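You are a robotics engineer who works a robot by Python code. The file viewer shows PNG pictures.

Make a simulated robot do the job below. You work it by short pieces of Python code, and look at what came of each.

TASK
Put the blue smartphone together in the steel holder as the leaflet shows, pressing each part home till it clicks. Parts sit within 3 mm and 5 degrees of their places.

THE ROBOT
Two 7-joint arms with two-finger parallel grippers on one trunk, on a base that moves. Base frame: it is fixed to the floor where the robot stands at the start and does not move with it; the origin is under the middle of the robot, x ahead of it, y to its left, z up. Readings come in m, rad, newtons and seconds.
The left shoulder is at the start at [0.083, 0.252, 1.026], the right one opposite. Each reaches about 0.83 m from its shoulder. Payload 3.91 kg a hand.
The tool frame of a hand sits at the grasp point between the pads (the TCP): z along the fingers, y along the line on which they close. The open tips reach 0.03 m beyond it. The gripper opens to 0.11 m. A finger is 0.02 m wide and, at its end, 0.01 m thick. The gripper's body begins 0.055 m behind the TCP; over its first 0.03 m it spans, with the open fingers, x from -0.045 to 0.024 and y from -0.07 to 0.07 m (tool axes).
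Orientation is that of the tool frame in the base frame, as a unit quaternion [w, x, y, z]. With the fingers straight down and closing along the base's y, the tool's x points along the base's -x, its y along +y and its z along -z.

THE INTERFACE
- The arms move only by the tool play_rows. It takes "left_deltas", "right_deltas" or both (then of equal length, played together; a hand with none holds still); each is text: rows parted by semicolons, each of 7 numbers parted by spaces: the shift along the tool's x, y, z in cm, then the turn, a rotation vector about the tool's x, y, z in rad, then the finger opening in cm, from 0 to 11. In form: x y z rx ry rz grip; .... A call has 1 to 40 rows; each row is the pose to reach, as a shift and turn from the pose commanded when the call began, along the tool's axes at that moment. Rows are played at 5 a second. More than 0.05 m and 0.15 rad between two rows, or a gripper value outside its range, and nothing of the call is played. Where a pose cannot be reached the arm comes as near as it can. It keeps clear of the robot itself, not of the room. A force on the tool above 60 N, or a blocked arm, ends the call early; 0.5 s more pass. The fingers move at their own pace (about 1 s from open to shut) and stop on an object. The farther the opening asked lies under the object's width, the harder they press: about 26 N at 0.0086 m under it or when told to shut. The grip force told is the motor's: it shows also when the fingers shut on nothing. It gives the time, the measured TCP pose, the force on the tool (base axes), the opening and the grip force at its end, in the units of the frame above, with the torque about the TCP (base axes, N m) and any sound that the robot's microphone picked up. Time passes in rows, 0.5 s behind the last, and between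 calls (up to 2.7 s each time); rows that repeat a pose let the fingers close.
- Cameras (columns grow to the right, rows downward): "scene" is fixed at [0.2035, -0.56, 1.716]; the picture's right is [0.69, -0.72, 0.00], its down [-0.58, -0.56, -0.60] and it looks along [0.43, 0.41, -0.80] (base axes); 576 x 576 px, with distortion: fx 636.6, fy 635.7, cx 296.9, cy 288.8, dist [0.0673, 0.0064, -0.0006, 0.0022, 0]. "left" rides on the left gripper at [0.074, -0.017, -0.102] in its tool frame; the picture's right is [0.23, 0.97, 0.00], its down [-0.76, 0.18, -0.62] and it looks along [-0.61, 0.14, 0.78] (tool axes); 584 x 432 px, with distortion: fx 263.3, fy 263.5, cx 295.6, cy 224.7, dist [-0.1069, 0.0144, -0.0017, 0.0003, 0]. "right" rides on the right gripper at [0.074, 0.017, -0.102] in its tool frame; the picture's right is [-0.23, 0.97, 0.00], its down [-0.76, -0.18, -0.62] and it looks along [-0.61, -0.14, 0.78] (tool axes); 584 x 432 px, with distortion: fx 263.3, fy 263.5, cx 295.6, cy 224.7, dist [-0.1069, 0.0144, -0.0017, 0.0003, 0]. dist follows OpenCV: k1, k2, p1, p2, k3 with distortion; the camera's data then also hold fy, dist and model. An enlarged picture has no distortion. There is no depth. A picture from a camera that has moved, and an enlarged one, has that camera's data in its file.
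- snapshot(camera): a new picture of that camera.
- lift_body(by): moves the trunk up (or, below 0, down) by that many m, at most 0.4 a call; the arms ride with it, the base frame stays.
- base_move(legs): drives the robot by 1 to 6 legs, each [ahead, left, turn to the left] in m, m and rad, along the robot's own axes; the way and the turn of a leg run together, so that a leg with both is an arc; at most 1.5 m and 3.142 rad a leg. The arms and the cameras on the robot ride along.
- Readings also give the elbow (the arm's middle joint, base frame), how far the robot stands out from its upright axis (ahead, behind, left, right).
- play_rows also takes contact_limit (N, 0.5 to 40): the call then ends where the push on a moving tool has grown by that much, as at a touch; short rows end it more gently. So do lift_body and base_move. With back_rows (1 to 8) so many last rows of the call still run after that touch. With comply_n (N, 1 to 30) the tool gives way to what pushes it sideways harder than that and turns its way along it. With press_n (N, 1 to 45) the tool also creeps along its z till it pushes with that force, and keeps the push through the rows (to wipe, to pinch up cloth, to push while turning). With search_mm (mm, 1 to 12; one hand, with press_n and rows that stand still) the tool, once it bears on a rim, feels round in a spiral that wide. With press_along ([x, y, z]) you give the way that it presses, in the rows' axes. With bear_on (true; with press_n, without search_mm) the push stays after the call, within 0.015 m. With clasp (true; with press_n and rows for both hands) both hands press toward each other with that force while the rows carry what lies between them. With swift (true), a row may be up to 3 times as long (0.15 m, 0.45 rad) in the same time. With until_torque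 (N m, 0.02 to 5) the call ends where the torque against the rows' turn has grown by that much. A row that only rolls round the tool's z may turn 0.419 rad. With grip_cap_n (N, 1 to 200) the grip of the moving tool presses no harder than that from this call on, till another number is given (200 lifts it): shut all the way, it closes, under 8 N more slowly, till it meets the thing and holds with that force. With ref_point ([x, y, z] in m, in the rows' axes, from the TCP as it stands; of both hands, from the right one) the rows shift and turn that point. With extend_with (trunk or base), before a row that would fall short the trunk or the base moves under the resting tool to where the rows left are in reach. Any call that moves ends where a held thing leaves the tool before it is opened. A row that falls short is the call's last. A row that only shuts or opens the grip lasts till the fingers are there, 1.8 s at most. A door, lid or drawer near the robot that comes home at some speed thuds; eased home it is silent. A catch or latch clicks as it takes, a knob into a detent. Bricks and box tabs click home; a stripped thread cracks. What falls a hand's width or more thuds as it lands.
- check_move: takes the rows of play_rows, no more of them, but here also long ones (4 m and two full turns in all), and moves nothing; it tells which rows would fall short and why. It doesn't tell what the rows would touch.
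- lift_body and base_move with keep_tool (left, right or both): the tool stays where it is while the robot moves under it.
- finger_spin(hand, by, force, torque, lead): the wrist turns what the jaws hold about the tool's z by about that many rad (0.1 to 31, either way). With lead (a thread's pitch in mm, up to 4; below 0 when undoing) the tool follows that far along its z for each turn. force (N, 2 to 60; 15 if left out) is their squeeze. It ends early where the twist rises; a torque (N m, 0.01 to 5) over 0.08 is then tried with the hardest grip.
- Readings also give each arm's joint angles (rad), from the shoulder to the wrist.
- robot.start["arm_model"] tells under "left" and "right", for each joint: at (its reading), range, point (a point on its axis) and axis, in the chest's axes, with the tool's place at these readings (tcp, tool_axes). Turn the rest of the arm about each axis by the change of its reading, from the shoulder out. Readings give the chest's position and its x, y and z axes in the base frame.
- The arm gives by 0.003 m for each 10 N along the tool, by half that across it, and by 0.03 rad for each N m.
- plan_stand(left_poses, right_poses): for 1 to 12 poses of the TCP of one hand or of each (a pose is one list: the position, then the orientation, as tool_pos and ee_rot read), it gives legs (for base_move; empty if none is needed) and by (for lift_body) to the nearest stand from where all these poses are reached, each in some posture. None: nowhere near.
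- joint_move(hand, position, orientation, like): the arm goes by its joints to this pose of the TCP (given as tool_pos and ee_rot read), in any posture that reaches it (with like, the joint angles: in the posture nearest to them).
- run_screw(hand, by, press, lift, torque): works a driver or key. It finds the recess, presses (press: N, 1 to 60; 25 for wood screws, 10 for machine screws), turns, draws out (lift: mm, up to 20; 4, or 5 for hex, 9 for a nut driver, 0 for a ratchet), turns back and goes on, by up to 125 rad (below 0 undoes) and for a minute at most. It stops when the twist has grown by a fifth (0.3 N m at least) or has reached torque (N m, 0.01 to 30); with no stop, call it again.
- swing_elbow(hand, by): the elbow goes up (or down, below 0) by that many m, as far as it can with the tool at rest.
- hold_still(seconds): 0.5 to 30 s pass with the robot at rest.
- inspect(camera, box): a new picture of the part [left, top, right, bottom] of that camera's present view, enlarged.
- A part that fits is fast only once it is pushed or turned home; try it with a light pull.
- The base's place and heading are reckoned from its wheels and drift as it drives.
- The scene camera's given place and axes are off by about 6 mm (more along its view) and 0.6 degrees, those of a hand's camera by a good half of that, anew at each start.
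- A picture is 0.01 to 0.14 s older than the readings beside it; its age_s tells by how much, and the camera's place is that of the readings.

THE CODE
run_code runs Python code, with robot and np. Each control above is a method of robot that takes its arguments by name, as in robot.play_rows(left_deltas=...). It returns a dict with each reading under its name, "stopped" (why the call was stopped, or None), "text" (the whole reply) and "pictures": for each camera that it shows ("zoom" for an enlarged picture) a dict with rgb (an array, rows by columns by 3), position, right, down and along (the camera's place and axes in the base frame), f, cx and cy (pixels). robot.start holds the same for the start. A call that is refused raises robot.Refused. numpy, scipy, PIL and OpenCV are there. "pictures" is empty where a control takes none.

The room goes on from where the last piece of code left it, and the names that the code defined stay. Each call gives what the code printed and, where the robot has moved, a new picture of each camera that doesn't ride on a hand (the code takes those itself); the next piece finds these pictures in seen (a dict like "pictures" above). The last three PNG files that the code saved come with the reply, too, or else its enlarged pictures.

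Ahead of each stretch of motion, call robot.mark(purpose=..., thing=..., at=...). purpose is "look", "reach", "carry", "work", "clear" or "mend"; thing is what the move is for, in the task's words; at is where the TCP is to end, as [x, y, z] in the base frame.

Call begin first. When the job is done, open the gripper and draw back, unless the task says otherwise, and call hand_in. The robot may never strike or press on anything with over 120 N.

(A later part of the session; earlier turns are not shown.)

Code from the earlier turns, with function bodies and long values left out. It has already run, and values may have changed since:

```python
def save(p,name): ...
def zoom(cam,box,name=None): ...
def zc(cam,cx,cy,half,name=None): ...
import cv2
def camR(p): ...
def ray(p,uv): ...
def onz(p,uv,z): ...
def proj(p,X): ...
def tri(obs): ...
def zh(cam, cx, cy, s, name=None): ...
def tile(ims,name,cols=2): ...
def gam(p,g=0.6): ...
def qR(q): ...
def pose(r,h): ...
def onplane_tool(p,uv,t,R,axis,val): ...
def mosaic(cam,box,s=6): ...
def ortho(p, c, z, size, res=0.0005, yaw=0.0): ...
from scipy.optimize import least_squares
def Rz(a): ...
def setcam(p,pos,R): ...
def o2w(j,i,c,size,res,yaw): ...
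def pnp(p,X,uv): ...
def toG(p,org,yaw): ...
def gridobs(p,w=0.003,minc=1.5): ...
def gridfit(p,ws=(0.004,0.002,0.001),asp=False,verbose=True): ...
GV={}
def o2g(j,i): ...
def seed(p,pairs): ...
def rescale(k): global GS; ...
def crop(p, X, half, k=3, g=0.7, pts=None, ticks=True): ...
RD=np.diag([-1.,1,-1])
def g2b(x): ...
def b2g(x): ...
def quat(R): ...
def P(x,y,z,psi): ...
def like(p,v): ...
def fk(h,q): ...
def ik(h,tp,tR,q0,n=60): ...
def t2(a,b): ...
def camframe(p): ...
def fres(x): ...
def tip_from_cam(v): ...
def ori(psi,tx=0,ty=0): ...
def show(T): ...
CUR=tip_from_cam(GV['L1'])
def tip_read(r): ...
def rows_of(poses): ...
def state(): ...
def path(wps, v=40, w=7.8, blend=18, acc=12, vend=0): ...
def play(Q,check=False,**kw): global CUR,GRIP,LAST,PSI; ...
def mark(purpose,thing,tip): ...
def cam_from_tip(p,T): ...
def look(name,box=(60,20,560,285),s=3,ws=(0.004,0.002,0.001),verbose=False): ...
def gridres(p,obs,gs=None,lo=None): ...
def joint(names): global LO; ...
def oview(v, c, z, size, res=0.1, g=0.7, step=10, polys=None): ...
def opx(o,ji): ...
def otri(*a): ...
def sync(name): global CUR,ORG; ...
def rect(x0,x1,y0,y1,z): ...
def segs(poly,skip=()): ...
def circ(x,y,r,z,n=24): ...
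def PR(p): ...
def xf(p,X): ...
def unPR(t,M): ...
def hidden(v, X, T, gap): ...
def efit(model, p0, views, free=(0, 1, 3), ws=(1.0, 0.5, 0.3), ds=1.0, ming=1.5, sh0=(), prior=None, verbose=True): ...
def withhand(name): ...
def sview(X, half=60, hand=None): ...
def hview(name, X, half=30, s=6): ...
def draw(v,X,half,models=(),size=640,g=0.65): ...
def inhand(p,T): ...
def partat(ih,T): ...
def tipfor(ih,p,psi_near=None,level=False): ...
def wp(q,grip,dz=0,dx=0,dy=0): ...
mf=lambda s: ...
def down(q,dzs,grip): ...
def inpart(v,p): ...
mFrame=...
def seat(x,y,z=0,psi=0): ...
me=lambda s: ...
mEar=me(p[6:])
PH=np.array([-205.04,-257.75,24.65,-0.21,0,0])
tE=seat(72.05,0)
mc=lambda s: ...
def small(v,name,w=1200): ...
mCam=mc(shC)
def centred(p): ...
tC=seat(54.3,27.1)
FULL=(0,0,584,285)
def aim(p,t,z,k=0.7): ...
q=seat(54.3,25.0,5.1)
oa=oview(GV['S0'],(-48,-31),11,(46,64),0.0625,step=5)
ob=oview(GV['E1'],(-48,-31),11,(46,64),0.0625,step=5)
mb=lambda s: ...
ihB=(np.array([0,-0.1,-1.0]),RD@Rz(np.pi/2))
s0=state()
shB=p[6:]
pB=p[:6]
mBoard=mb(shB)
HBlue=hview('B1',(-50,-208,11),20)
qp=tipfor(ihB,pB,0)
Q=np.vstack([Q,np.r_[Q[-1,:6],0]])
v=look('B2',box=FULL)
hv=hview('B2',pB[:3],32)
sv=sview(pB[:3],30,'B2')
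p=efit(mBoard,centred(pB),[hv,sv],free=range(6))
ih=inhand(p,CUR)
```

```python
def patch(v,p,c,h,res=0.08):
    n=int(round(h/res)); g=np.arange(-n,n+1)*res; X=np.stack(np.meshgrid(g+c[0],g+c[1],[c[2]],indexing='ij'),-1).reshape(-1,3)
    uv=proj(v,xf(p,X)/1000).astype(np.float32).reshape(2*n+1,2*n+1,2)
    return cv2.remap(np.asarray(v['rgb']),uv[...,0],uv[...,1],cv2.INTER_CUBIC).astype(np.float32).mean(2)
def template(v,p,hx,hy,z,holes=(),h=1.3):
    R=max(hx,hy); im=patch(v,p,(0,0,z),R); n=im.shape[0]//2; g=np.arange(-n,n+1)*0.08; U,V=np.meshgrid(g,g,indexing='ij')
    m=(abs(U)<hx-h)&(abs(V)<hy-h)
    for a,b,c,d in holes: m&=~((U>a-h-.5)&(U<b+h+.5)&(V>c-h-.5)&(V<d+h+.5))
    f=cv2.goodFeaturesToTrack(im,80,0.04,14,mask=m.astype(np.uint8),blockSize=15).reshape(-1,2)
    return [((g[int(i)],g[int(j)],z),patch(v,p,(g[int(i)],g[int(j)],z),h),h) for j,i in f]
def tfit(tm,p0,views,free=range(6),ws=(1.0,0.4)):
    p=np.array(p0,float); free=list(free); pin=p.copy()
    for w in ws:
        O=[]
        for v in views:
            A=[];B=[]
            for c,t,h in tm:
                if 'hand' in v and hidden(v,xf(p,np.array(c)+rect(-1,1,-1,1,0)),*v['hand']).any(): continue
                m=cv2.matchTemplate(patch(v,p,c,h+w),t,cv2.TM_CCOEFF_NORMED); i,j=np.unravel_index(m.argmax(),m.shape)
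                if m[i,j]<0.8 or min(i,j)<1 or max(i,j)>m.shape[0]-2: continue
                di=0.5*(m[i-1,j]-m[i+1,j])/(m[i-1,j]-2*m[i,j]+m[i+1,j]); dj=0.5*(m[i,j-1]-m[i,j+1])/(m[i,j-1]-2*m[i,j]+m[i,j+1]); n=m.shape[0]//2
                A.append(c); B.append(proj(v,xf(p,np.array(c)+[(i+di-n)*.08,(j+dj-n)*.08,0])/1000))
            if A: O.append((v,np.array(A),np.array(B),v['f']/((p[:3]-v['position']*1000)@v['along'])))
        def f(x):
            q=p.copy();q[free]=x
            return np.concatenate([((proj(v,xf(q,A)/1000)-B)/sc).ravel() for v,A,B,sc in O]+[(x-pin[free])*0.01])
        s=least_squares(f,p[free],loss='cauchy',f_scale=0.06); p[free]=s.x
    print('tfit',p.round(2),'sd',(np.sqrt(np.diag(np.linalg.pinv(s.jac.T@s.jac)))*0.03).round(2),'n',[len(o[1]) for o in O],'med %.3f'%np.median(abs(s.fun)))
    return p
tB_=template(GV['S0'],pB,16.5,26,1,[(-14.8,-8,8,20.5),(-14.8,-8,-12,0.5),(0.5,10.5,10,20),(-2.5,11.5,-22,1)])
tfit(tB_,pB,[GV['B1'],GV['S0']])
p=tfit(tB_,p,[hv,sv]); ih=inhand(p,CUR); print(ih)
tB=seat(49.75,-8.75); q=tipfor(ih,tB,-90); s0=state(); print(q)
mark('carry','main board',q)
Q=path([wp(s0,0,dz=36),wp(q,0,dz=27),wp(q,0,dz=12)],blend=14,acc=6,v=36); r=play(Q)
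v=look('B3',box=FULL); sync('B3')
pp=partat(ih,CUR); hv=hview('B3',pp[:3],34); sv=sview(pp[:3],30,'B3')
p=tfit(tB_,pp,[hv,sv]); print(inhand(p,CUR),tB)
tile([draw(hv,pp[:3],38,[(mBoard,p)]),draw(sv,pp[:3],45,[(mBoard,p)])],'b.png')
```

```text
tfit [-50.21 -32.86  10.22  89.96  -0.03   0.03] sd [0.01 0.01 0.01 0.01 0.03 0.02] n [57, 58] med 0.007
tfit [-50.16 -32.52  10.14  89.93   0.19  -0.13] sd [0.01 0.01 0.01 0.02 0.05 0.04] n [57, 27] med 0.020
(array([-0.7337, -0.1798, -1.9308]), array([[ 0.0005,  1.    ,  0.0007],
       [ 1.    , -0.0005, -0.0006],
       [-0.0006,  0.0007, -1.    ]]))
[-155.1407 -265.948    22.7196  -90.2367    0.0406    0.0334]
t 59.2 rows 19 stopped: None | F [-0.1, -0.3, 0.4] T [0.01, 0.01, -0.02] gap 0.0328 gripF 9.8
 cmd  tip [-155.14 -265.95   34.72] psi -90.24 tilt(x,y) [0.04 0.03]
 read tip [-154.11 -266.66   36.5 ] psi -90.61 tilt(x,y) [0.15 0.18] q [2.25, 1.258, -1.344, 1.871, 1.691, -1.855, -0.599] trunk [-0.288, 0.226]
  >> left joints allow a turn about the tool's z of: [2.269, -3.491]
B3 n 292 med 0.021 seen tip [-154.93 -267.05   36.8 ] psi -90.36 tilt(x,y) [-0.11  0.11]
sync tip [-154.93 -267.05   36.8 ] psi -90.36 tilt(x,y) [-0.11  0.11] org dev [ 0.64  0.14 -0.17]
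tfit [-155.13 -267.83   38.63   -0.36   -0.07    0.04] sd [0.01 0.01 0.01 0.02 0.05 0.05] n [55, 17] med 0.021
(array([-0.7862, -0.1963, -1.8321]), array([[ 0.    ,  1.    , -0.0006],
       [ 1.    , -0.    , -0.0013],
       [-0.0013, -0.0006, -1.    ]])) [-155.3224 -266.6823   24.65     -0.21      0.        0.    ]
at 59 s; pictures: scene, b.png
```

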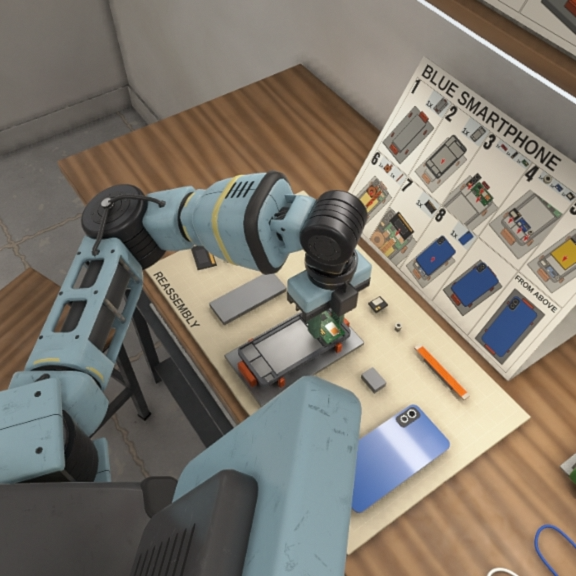

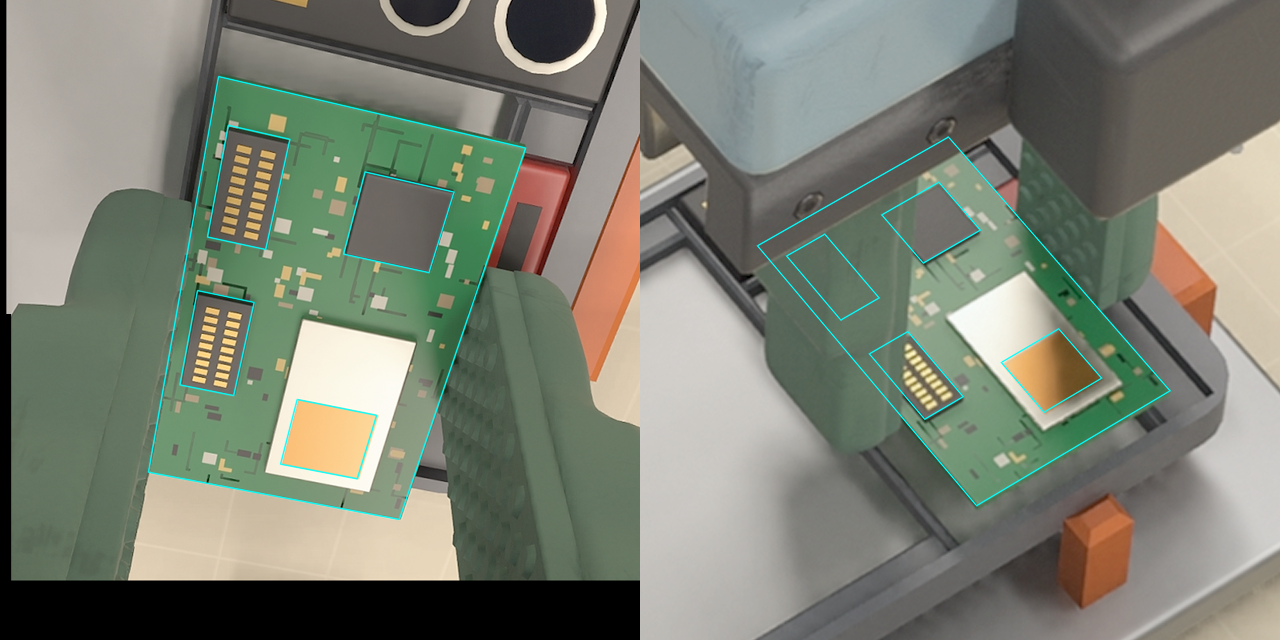

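```python
ih=inhand(p,CUR); q=aim(p,tB,30.6,0.9)
r=play(down(q,(3.5,1,0),0))
v=look('B4',box=FULL); sync('B4'); p=partat(ih,CUR); print(p,tB)
hv=hview('B4',p[:3],(34,45)); sv=sview(p[:3],30,'B4'); p=tfit(tB_,p,[hv,sv])
print('cam'); efit(mCam,tC,[hv],free=(0,1,2,3))
tile([draw(hv,p[:3],38,[(mBoard,p)]),draw(sv,p[:3],45,[(mBoard,p)])],'b.png')
```

```text
t 60.0 rows 3 stopped: None | F [1.2, 0.0, 0.3] T [-0.01, -0.03, 0.01] gap 0.0328 gripF 10.2
 cmd  tip [-155.11 -266.02   30.6 ] psi -90.21 tilt(x,y) [-0.11  0.11]
 read tip [-154.06 -265.95   30.53] psi -90.52 tilt(x,y) [0.07 0.09] q [2.238, 1.267, -1.347, 1.878, 1.682, -1.84, -0.602] trunk [-0.288, 0.226]
  >> left joints allow a turn about the tool's z of: [2.269, -3.491]
B4 n 287 med 0.020 seen tip [-154.42 -265.68   30.65] psi -90.32 tilt(x,y) [-0.17  0.07]
sync tip [-154.42 -265.68   30.65] psi -90.32 tilt(x,y) [-0.17  0.07] org dev [ 0.07 -0.26 -0.21]
[-154.6177 -266.4558   32.4825   -0.3151   -0.14     -0.0086] [-155.3224 -266.6823   24.65     -0.21      0.        0.    ]
tfit [-154.61 -266.58   32.29   -0.34   -0.32   -0.02] sd [0.01 0.01 0.02 0.02 0.05 0.05] n [55, 17] med 0.027
cam
fit [-150.97 -229.75   28.16   -0.25    0.      0.  ] sd [0.03 0.03 0.13 0.08] n [183] med 0.120 inl 0.50
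at 60 s; pictures: scene, b.png
```

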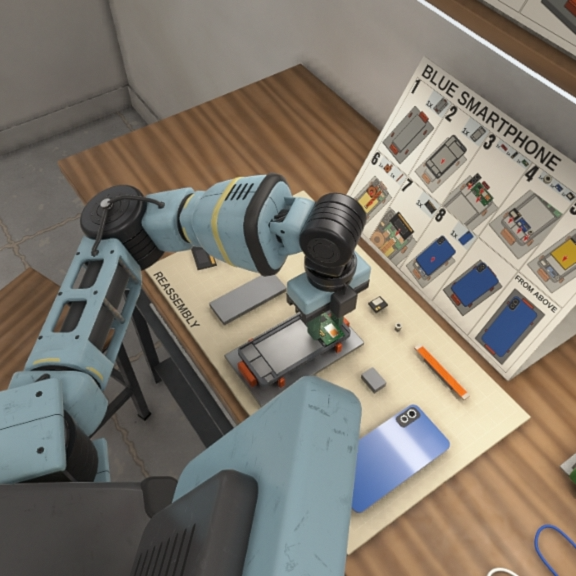

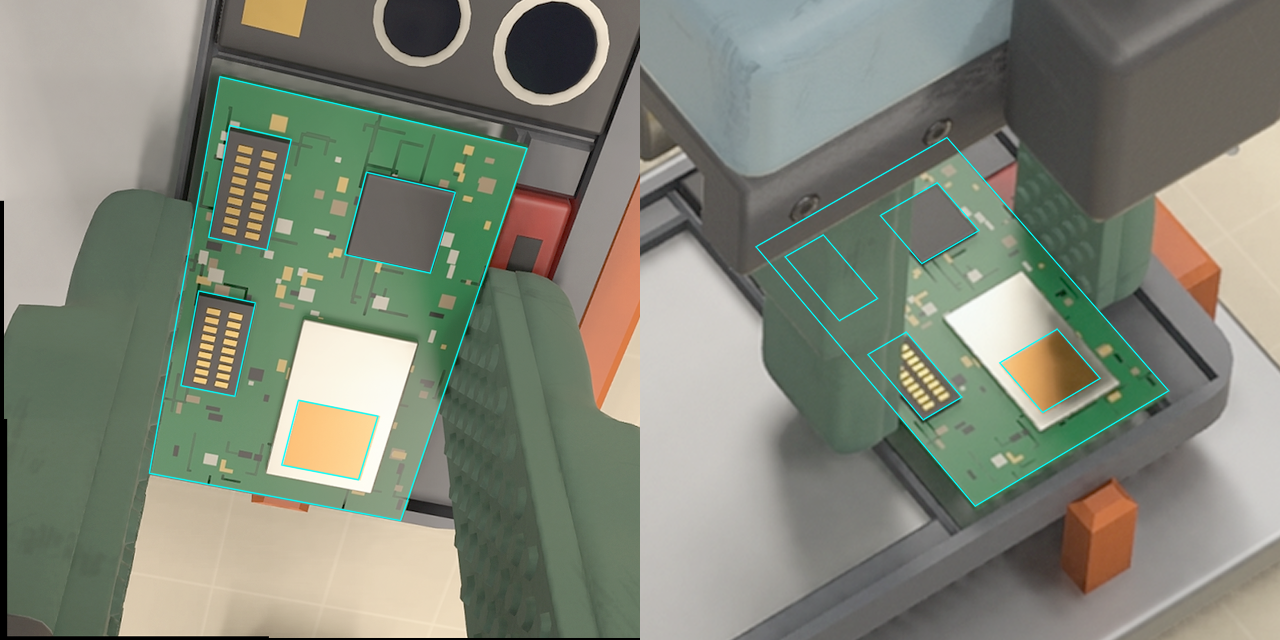

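```python
ih=inhand(p,CUR); q=aim(p,tB,30.0,0.75)
r=play([np.r_[q,0]])
v=look('B5',box=FULL); sync('B5'); p=partat(ih,CUR); print(p,tB); small(v,'a.png',800)
```

```text
t 60.4 rows 1 stopped: None | F [0.8, -0.8, 0.8] T [0.0, -0.06, 0.01] gap 0.0328 gripF 10.0
 cmd  tip [-154.96 -265.75   30.  ] psi -90.18 tilt(x,y) [-0.17  0.07]
 read tip [-154.3  -266.26   30.34] psi -89.95 tilt(x,y) [-0.16 -0.02] q [2.238, 1.267, -1.347, 1.88, 1.681, -1.838, -0.592] trunk [-0.288, 0.226]
  >> left joints allow a turn about the tool's z of: [2.269, -3.491]
B5 n 283 med 0.021 seen tip [-154.69 -265.9    30.06] psi -90.24 tilt(x,y) [-0.15 -0.01]
sync tip [-154.69 -265.9    30.06] psi -90.24 tilt(x,y) [-0.15 -0.01] org dev [ 0.14 -0.4   0.21]
[-154.8735 -266.8108   31.7036   -0.2698   -0.2958   -0.0949] [-155.3224 -266.6823   24.65     -0.21      0.        0.    ]
at 60 s; pictures: scene, a.png
```

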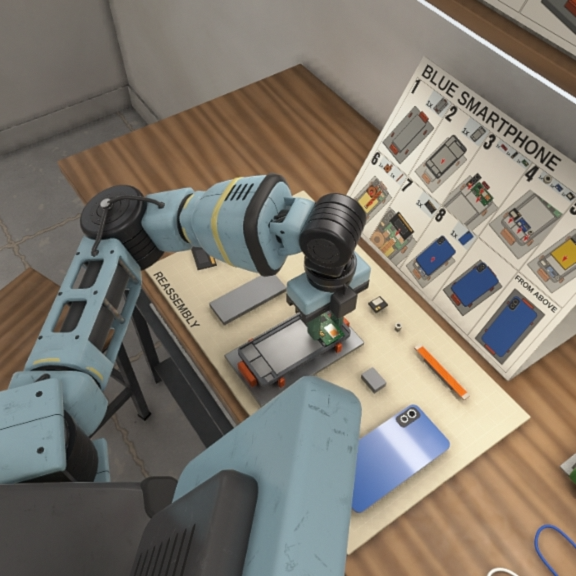

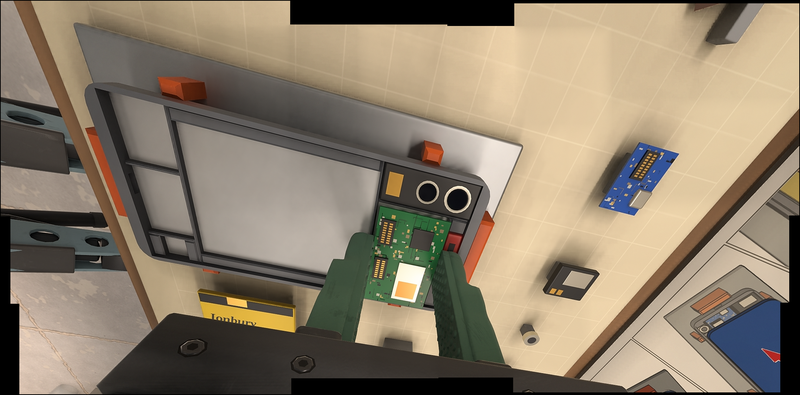

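```python
q=aim(p,tB,30.06,0.6)
r=play([np.r_[q,0],np.r_[q,38]])
v=look('B6',box=FULL); sync('B6')
hv=hview('B6',tB[:3],(34,45)); sv=sview(tB[:3],30,'B6'); p=tfit(tB_,tB+[0,0,1.2,0,0,0],[hv,sv],ws=(2,0.6,0.4)); print(tB)
tile([draw(hv,tB[:3],38,[(mBoard,p)]),draw(sv,tB[:3],45)],'b.png')
```

```text
t 61.1 rows 2 stopped: None | F [-1.3, -0.4, 2.6] T [-0.06, -0.08, -0.03] gap 0.0379 gripF 0.1
 cmd  tip [-154.96 -265.82   30.06] psi -90.18 tilt(x,y) [-0.15 -0.01]
 read tip [-155.03 -265.68   31.47] psi -89.95 tilt(x,y) [-0.13 -0.34] q [2.236, 1.272, -1.346, 1.887, 1.679, -1.836, -0.59] trunk [-0.288, 0.226]
  >> left joints allow a turn about the tool's z of: [2.269, -3.491]
B6 n 281 med 0.021 seen tip [-155.5  -265.48   29.84] psi -89.81 tilt(x,y) [-0.15 -0.41]
sync tip [-155.5  -265.48   29.84] psi -89.81 tilt(x,y) [-0.15 -0.41] org dev [ 0.25 -0.26  1.36]
tfit [-155.73 -266.73   26.03    0.07   -0.05    0.11] sd [0.01 0.01 0.01 0.02 0.05 0.05] n [53, 19] med 0.019
[-155.3224 -266.6823   24.65     -0.21      0.        0.    ]
at 61 s; pictures: scene, b.png
```

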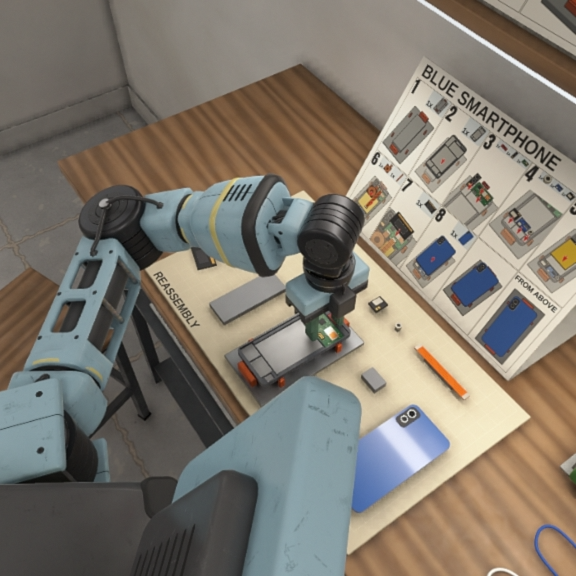

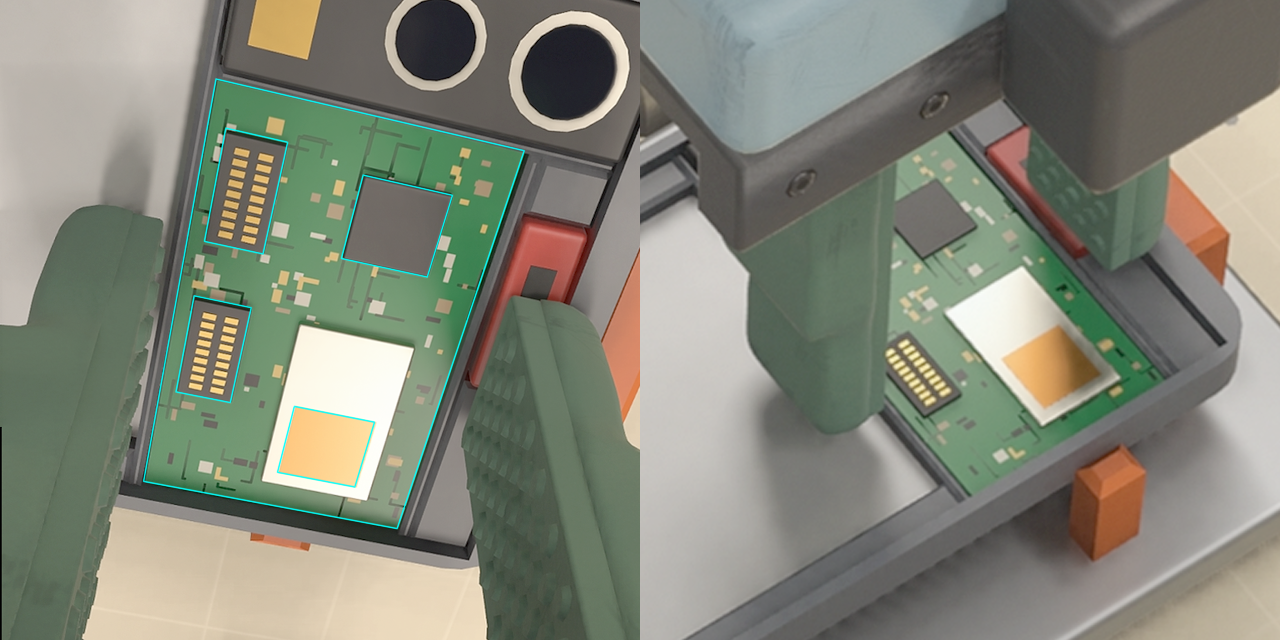

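```python
q=seat(49.8,-9.0,2.4,-90); mark('work','main board',q)
Q=np.vstack([down(q,(4.0,),28),down(q,(4.0,),0),down(q,(2,0,-2,-3.8),0)])
r=play(Q)
v=look('B7',box=FULL)
HMot=hview('B7',(-50,-317,13),14); HSpk=hview('B7',(-50,-268,13),20); HBl2=hview('B7',(-50,-208,11),20)
tile([oview(v_,(-50.5,-318),13.7,(20,20),0.04,step=5) for v_ in (HMot,GV['S0'],GV['L1'])],'a.png',3)
tile([oview(v_,(-50.5,-268),14.4,(30,34),0.06,step=5) for v_ in (HSpk,GV['S0'],GV['L1'])],'b.png',3)
tile([oview(v_,(-50.5,-208),11.2,(38,28),0.055,step=5) for v_ in (HBl2,GV['S0'],HBlue)],'c.png',2)
```

```text
t 63.9 rows 6 stopped: None | F [1.5, 0.1, 9.7] T [0.05, -0.02, -0.02] gap 0.0 gripF 20.2
 cmd  tip [-155.27 -266.93   23.25] psi -90.21 tilt(x,y) [0. 0.]
 read tip [-155.25 -266.08   26.21] psi -90.20 tilt(x,y) [-0.03  0.32] q [2.227, 1.269, -1.346, 1.881, 1.681, -1.833, -0.597] trunk [-0.288, 0.226]
  >> left joints allow a turn about the tool's z of: [2.269, -3.491]
  >> heard: snap
B7 n 286 med 0.021 seen tip [-155.64 -266.77   26.81] psi -90.19 tilt(x,y) [-0.2   0.12]
at 64 s; pictures: scene, a.png, b.png, c.png
```

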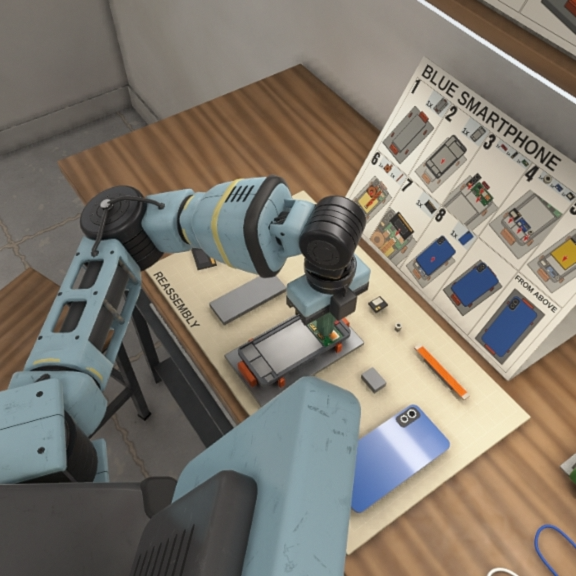

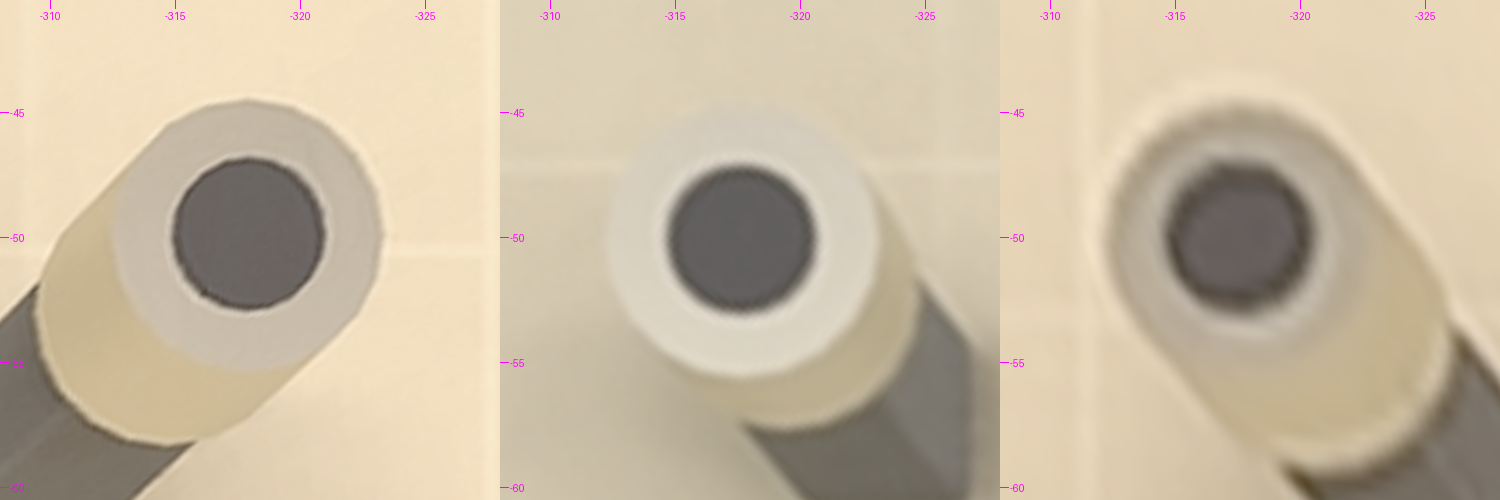

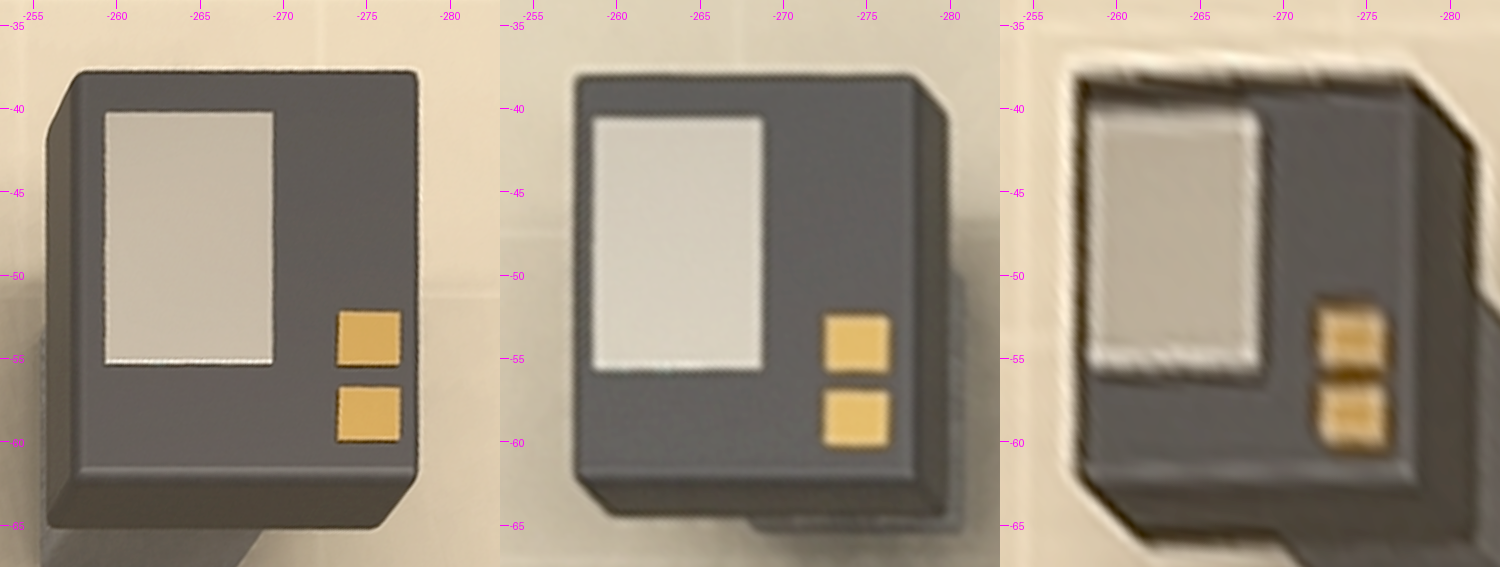

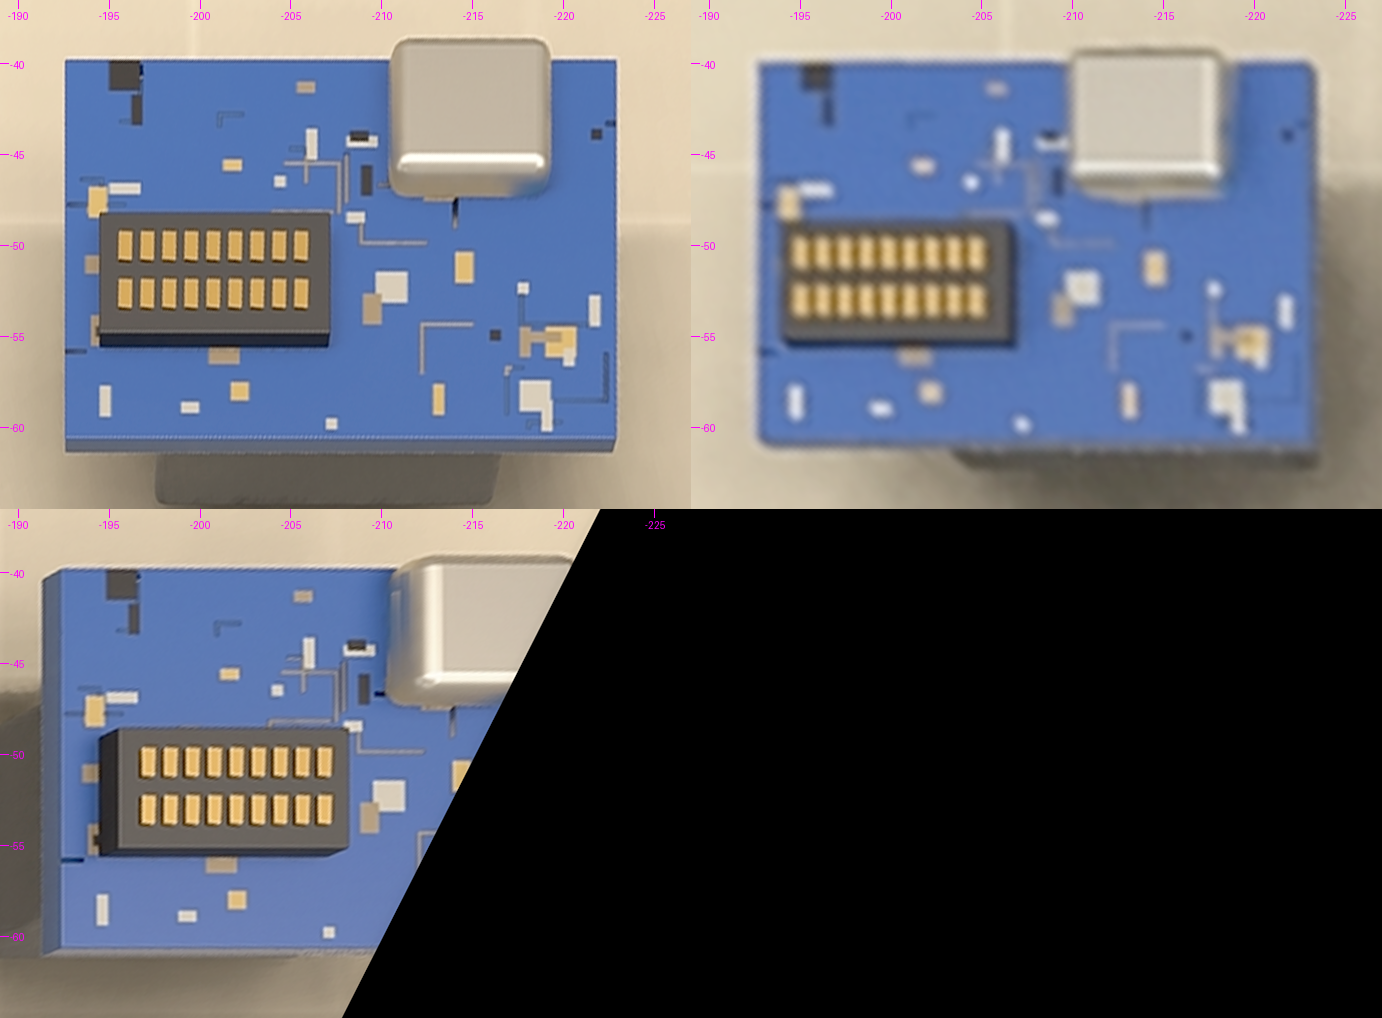

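```python
mMot=segs(circ(0,0,3.0,3.9))+segs(circ(0,0,5.38,3.7))
pM=efit(mMot,(-50.05,-317.8,10,-90,0,0),[HMot,GV['S0']],free=(0,1,2),ws=(0.4,0.25),ds=0.5)
ihM=(np.array([0,-0.1,1.5]),RD.copy()); qp=tipfor(ihM,pM,-90); s0=state()
mark('reach','vibration motor',qp)
Q=path([(s0[0],s0[1],46,-90,6),wp(qp,22,dz=32),wp(qp,22,dz=9)],blend=14,acc=6); r=play(Q)
v=look('M1',box=FULL); sync('M1'); small(v,'a.png')
hv=hview('M1',pM[:3],16); pM=efit(mMot,pM,[hv,GV['S0']],free=(0,1,2),ws=(0.4,0.25),ds=0.5)
sv=sview(seat(50,0)[:3],45,'M1')
print(tfit(tB_,tB+[0,0,0.2,0,0,0],[sv],free=(0,1,3))-seat(49.8,-9.0)); print(efit(mCam,tC,[sv])-seat(54.45,27.25)); print(efit(mEar,tE,[sv])-tE)
tile([draw(hv,pM[:3],22,[(mMot,pM)]),draw(sv,seat(50,0)[:3],50)],'b.png')
```

```text
fit [ -50.17 -317.74   10.16  -90.      0.      0.  ] sd [0.04 0.03 0.05] n [72, 72] med 0.061 inl 0.84
t 66.6 rows 11 stopped: None | F [-0.9, 0.8, -0.7] T [0.0, 0.0, -0.01] gap 0.0223 gripF 0.1
 cmd  tip [ -50.07 -317.74   20.66] psi -90.00 tilt(x,y) [0. 0.]
 read tip [ -51.79 -318.26   18.91] psi -90.36 tilt(x,y) [0.2  0.43] q [2.227, 0.942, -1.384, 1.401, 1.567, -1.813, -0.766] trunk [-0.288, 0.226]
  >> left joints allow a turn about the tool's z of: [2.094, -3.665]
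M1 n 234 med 0.014 seen tip [ -49.94 -318.14   19.17] psi -90.21 tilt(x,y) [0.09 0.29]
sync tip [ -49.94 -318.14   19.17] psi -90.21 tilt(x,y) [0.09 0.29] org dev [-1.62  0.28 -0.23]
fit [ -50.12 -317.74   10.04  -90.      0.      0.  ] sd [0.03 0.02 0.05] n [72, 72] med 0.054 inl 0.84
tfit [-155.76 -266.83   24.85    0.08    0.      0.  ] sd [0.01 0.01 0.02] n [56] med 0.019
[-0.4826  0.102   0.2     0.2925  0.      0.    ]
fit [-150.67 -230.68   24.65   -0.06    0.      0.  ] sd [0.02 0.01 0.07] n [192] med 0.026 inl 0.71
[-0.1749  0.0193  0.      0.1528  0.      0.    ]
fit [-133.11 -257.96   24.65    0.61    0.      0.  ] sd [0.02 0.05 0.3 ] n [86] med 0.045 inl 0.80
[-0.1172  0.0511  0.      0.8178  0.      0.    ]
at 67 s; pictures: scene, a.png, b.png
```

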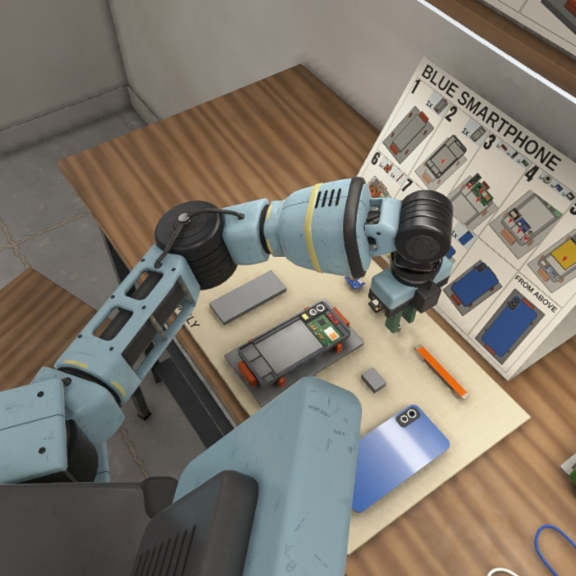

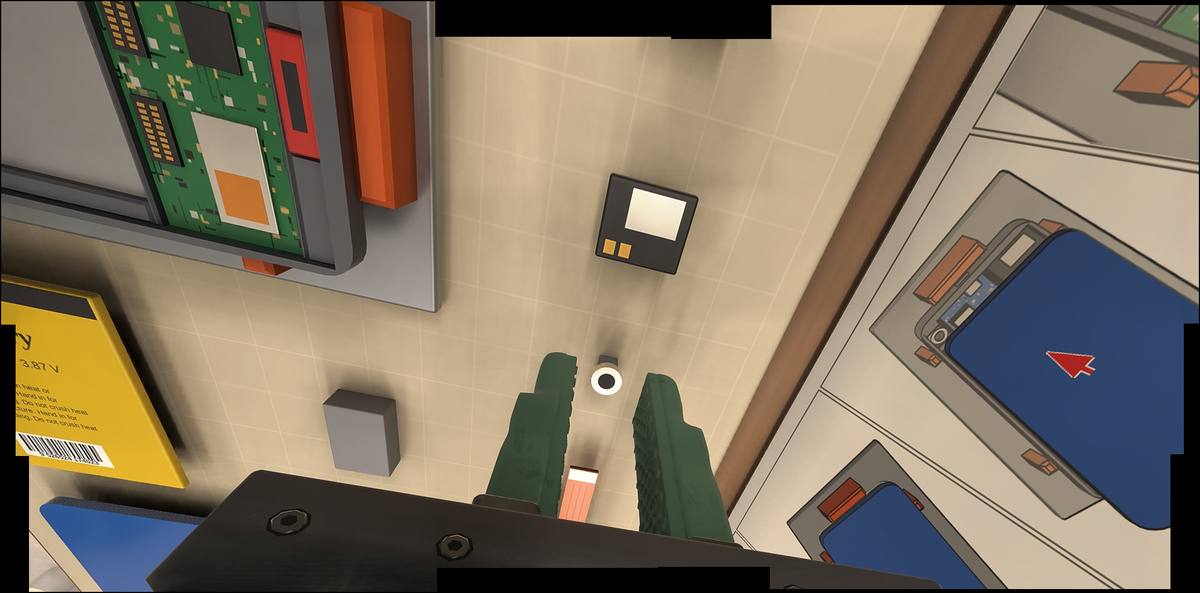

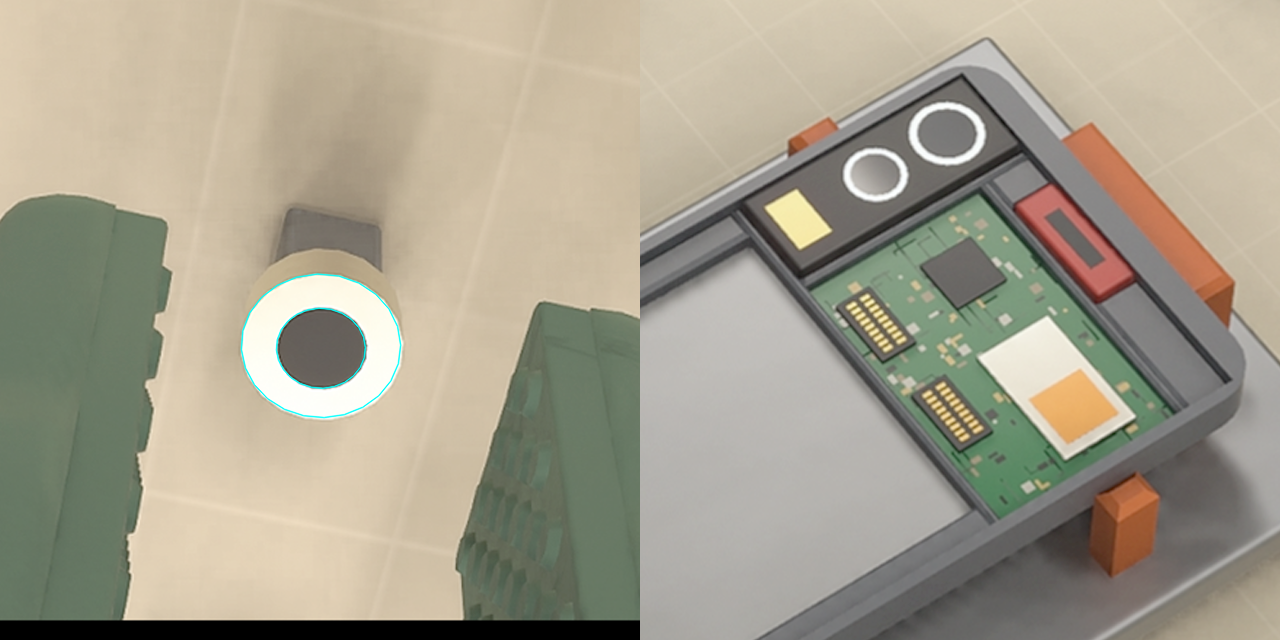

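```python
qp=tipfor(ihM,pM,-90); qp[2]=11.3
Q=down(qp,(5.5,1.8,0),22); Q=np.vstack([Q,np.r_[Q[-1,:6],0]])
r=play(Q)
v=look('M2',box=FULL); sync('M2')
hv=hview('M2',pM[:3],16); sv=sview(pM[:3],30,'M2')
p=efit(mMot,centred(pM),[hv,sv],free=(0,1,2),ds=0.5); ih=inhand(p,CUR); print(ih)
tile([draw(hv,pM[:3],18,[(mMot,p)]),draw(sv,pM[:3],25,[(mMot,p)])],'b.png')
```

```text
t 68.4 rows 4 stopped: None | F [-1.1, -0.7, 0.8] T [0.0, -0.04, 0.01] gap 0.0097 gripF 12.6
 cmd  tip [ -50.02 -317.74   11.3 ] psi -90.00 tilt(x,y) [0. 0.]
 read tip [ -51.2  -318.66   11.64] psi -89.79 tilt(x,y) [-0.16 -0.02] q [2.211, 0.951, -1.382, 1.415, 1.562, -1.792, -0.754] trunk [-0.288, 0.226]
  >> left joints allow a turn about the tool's z of: [2.094, -3.665]
M2 n 217 med 0.012 seen tip [ -50.57 -317.75   11.61] psi -89.67 tilt(x,y) [-0.18 -0.12]
sync tip [ -50.57 -317.75   11.61] psi -89.67 tilt(x,y) [-0.18 -0.12] org dev [-0.55 -0.61  0.01]
fit [ -50.82 -316.57   11.84  -90.      0.     -0.  ] sd [0.13 0.44 0.79] n [44, 0] med 0.024 inl 1.00
(array([ 1.1796, -0.2441, -0.2379]), array([[-1.    , -0.0057, -0.0032],
       [-0.0057,  1.    ,  0.002 ],
       [ 0.0032,  0.002 , -1.    ]]))
at 68 s; pictures: scene, b.png
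```

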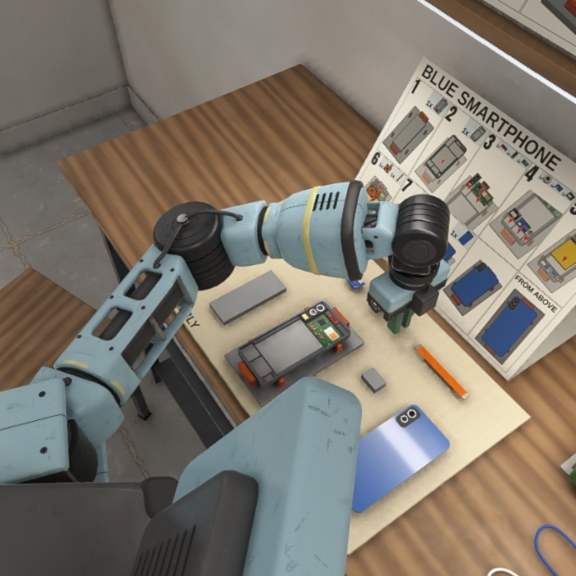

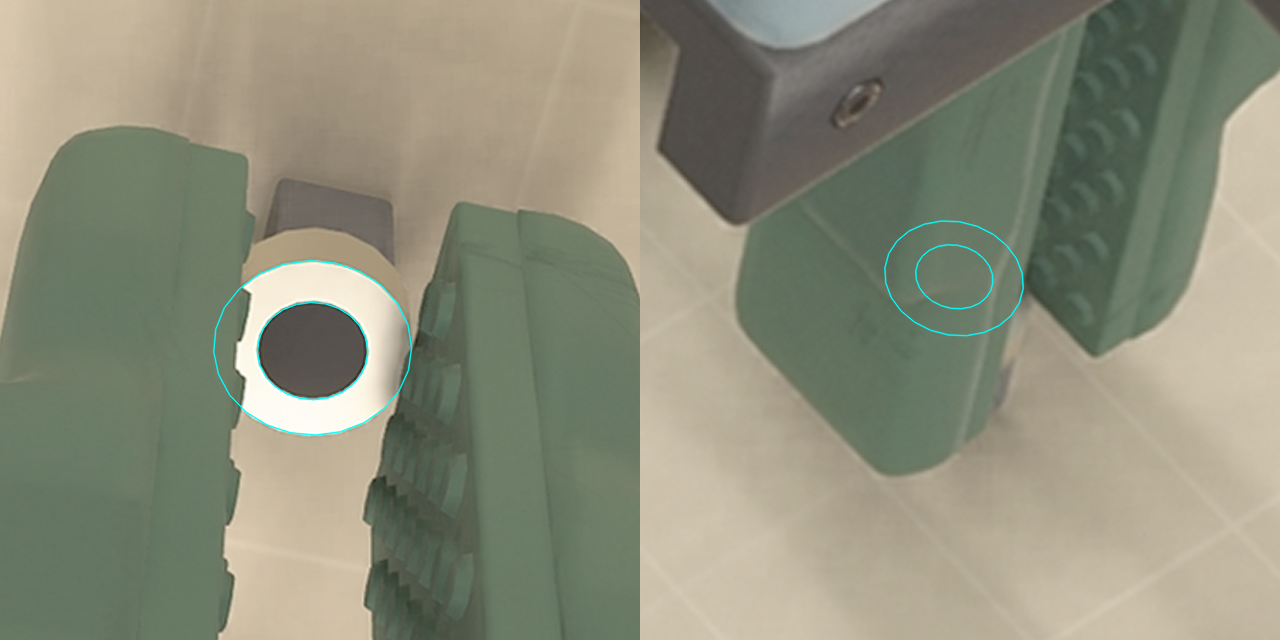

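```python
p0=centred(pM); p0[2]=10.15
p=efit(mMot,p0,[hv],free=(0,1),ds=0.5); ih=inhand(p,CUR); print(ih)
tM=seat(-65.25,-29.55,0,-90); q=tipfor(ih,tM,-90,level=True); s0=state(); print(q)
mark('carry','vibration motor',q)
Q=path([wp(s0,0,dz=34),wp(q,0,dz=21),wp(q,0,dz=9)],blend=14,acc=6,v=36); play(Q,check=True); r=play(Q)
v=look('M3',box=FULL); sync('M3'); small(v,'a.png')
pp=partat(ih,CUR); hv=hview('M3',pp[:3],20); sv=sview(pp[:3],30,'M3')
p=efit(mMot,pp,[hv],free=(0,1),ds=0.5); print(inhand(p,CUR),tM)
efit(mFrame,PH,[withhand('M3')],free=(0,1,3))
tile([draw(hv,pp[:3],20,[(mMot,p)]),draw(sv,pp[:3],35,[(mMot,p)])],'b.png')
```

```text
fit [ -50.57 -317.48   10.15  -90.      0.     -0.  ] sd [0.04 0.03] n [43] med 0.036 inl 0.96
(array([ 0.2714, -0.0031,  1.4566]), array([[-1.    , -0.0057, -0.0032],
       [-0.0057,  1.    ,  0.002 ],
       [ 0.0032,  0.002 , -1.    ]]))
[-270.3942 -287.332    26.1066  -89.8846    0.        0.    ]
14 rows; every row is in reach
t 71.6 rows 14 stopped: None | F [0.0, -0.3, 0.0] T [-0.02, -0.02, 0.0] gap 0.0098 gripF 12.1
 cmd  tip [-270.39 -287.33   35.11] psi -89.88 tilt(x,y) [0. 0.]
 read tip [-270.78 -285.8    35.92] psi -90.04 tilt(x,y) [0.13 0.34] q [2.269, 1.391, -1.295, 2.297, 1.845, -1.84, -0.278] trunk [-0.288, 0.226]
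  >> left joints allow a turn about the tool's z of: [2.618, -3.142]
M3 n 282 med 0.014 seen tip [-270.13 -286.94   36.02] psi -90.01 tilt(x,y) [0.03 0.23]
sync tip [-270.13 -286.94   36.02] psi -90.01 tilt(x,y) [0.03 0.23] org dev [-0.24  1.11 -0.18]
fit [-270.15 -286.73   34.56  -90.33    0.21    0.35] sd [0.04 0.04] n [44] med 0.046 inl 0.89
(array([ 0.2079, -0.0138,  1.4566]), array([[-1.    , -0.0057, -0.0032],
       [-0.0057,  1.    ,  0.002 ],
       [ 0.0032,  0.002 , -1.    ]])) [-270.3979 -287.0606   24.65    -90.21      0.        0.    ]
fit [-205.07 -257.72   24.65   -0.26    0.      0.  ] sd [0.01 0.01 0.01] n [737] med 0.038 inl 0.63
at 72 s; pictures: scene, a.png, b.png
```

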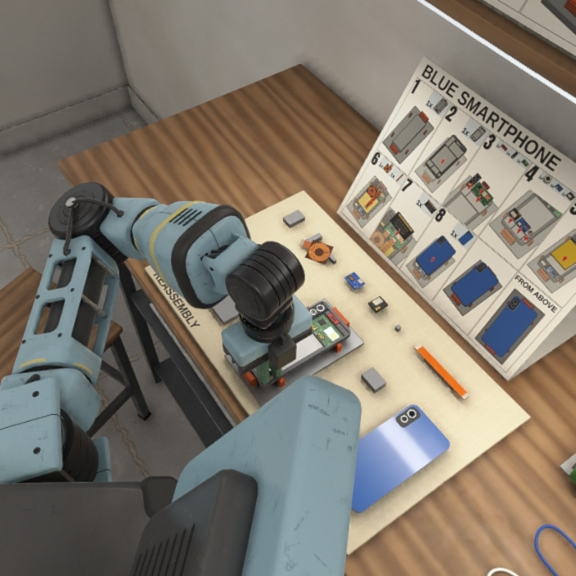

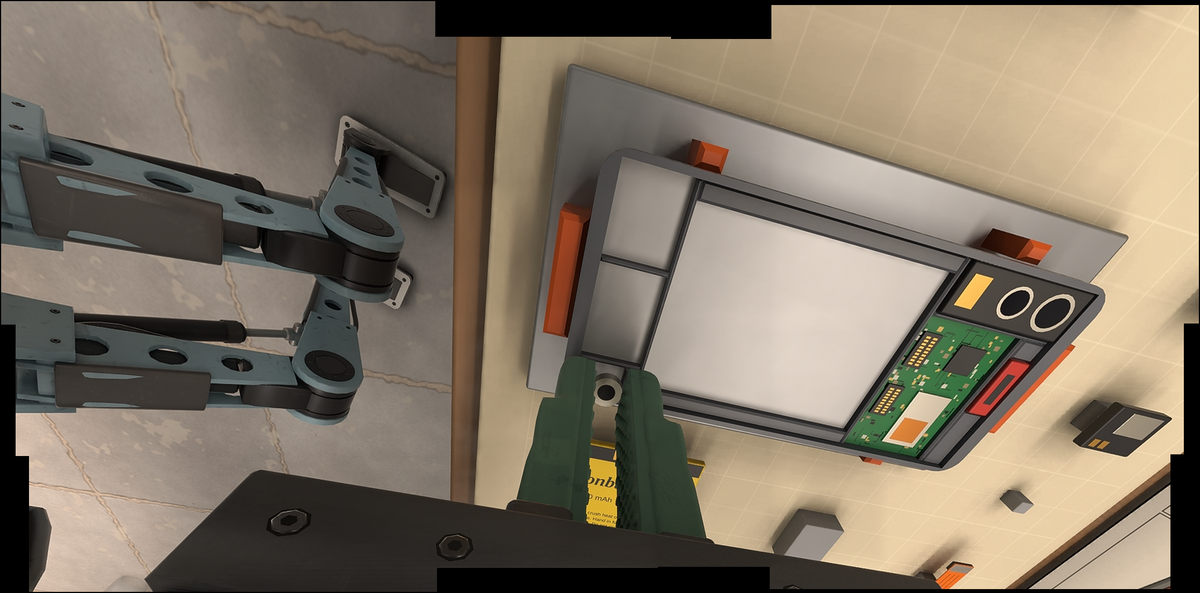

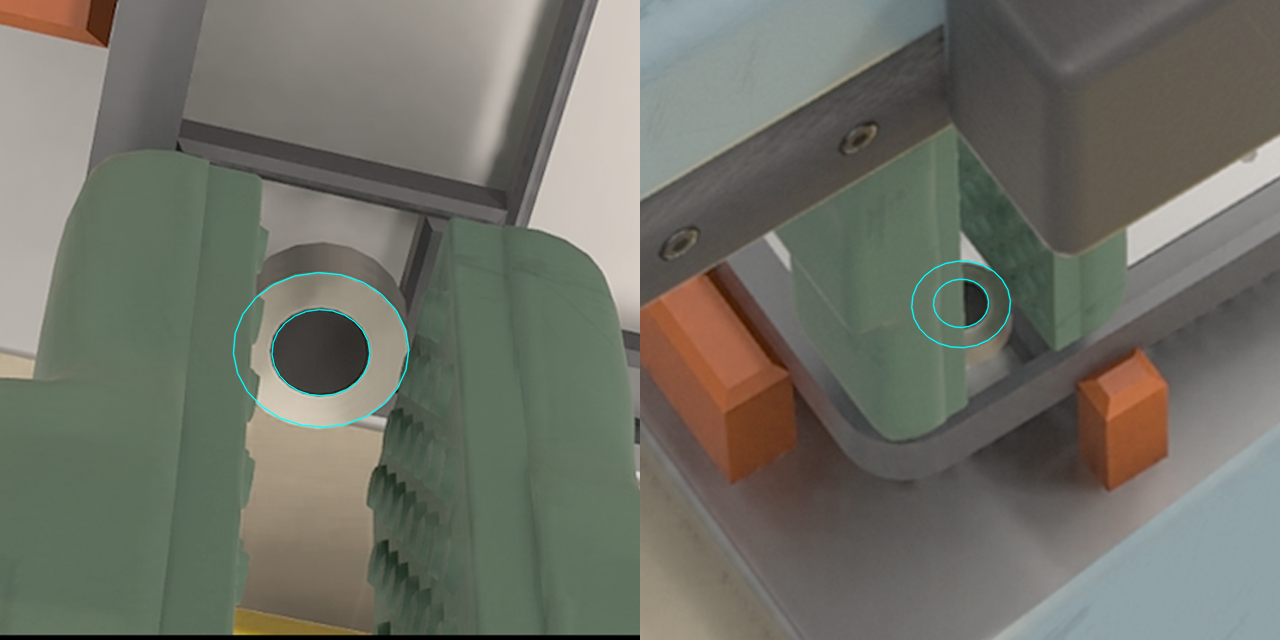

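```python
ih=inhand(p,CUR); q=aim(p,tM,30.4,0.8); q[3]=state()[3]
r=play(down(q,(3.5,1,0),0))
v=look('M4',box=FULL); sync('M4'); p=partat(ih,CUR); print(p,tM); small(v,'a.png',700)
```

```text
t 72.5 rows 3 stopped: None | F [0.2, -0.6, 0.2] T [-0.03, 0.0, 0.0] gap 0.0098 gripF 12.5
 cmd  tip [-270.33 -287.2    30.4 ] psi -90.01 tilt(x,y) [0.03 0.23]
 read tip [-269.92 -285.67   30.64] psi -90.04 tilt(x,y) [0.29 0.36] q [2.257, 1.395, -1.3, 2.304, 1.833, -1.827, -0.281] trunk [-0.288, 0.226]
  >> left joints allow a turn about the tool's z of: [2.618, -3.142]
M4 n 255 med 0.016 seen tip [-270.18 -286.51   30.47] psi -90.03 tilt(x,y) [0.08 0.26]
sync tip [-270.18 -286.51   30.47] psi -90.03 tilt(x,y) [0.08 0.26] org dev [0.42 0.62 0.04]
[-270.2046 -286.3004   29.0167  -90.3567    0.2698    0.3749] [-270.3979 -287.0606   24.65    -90.21      0.        0.    ]
at 73 s; pictures: scene, a.png
```

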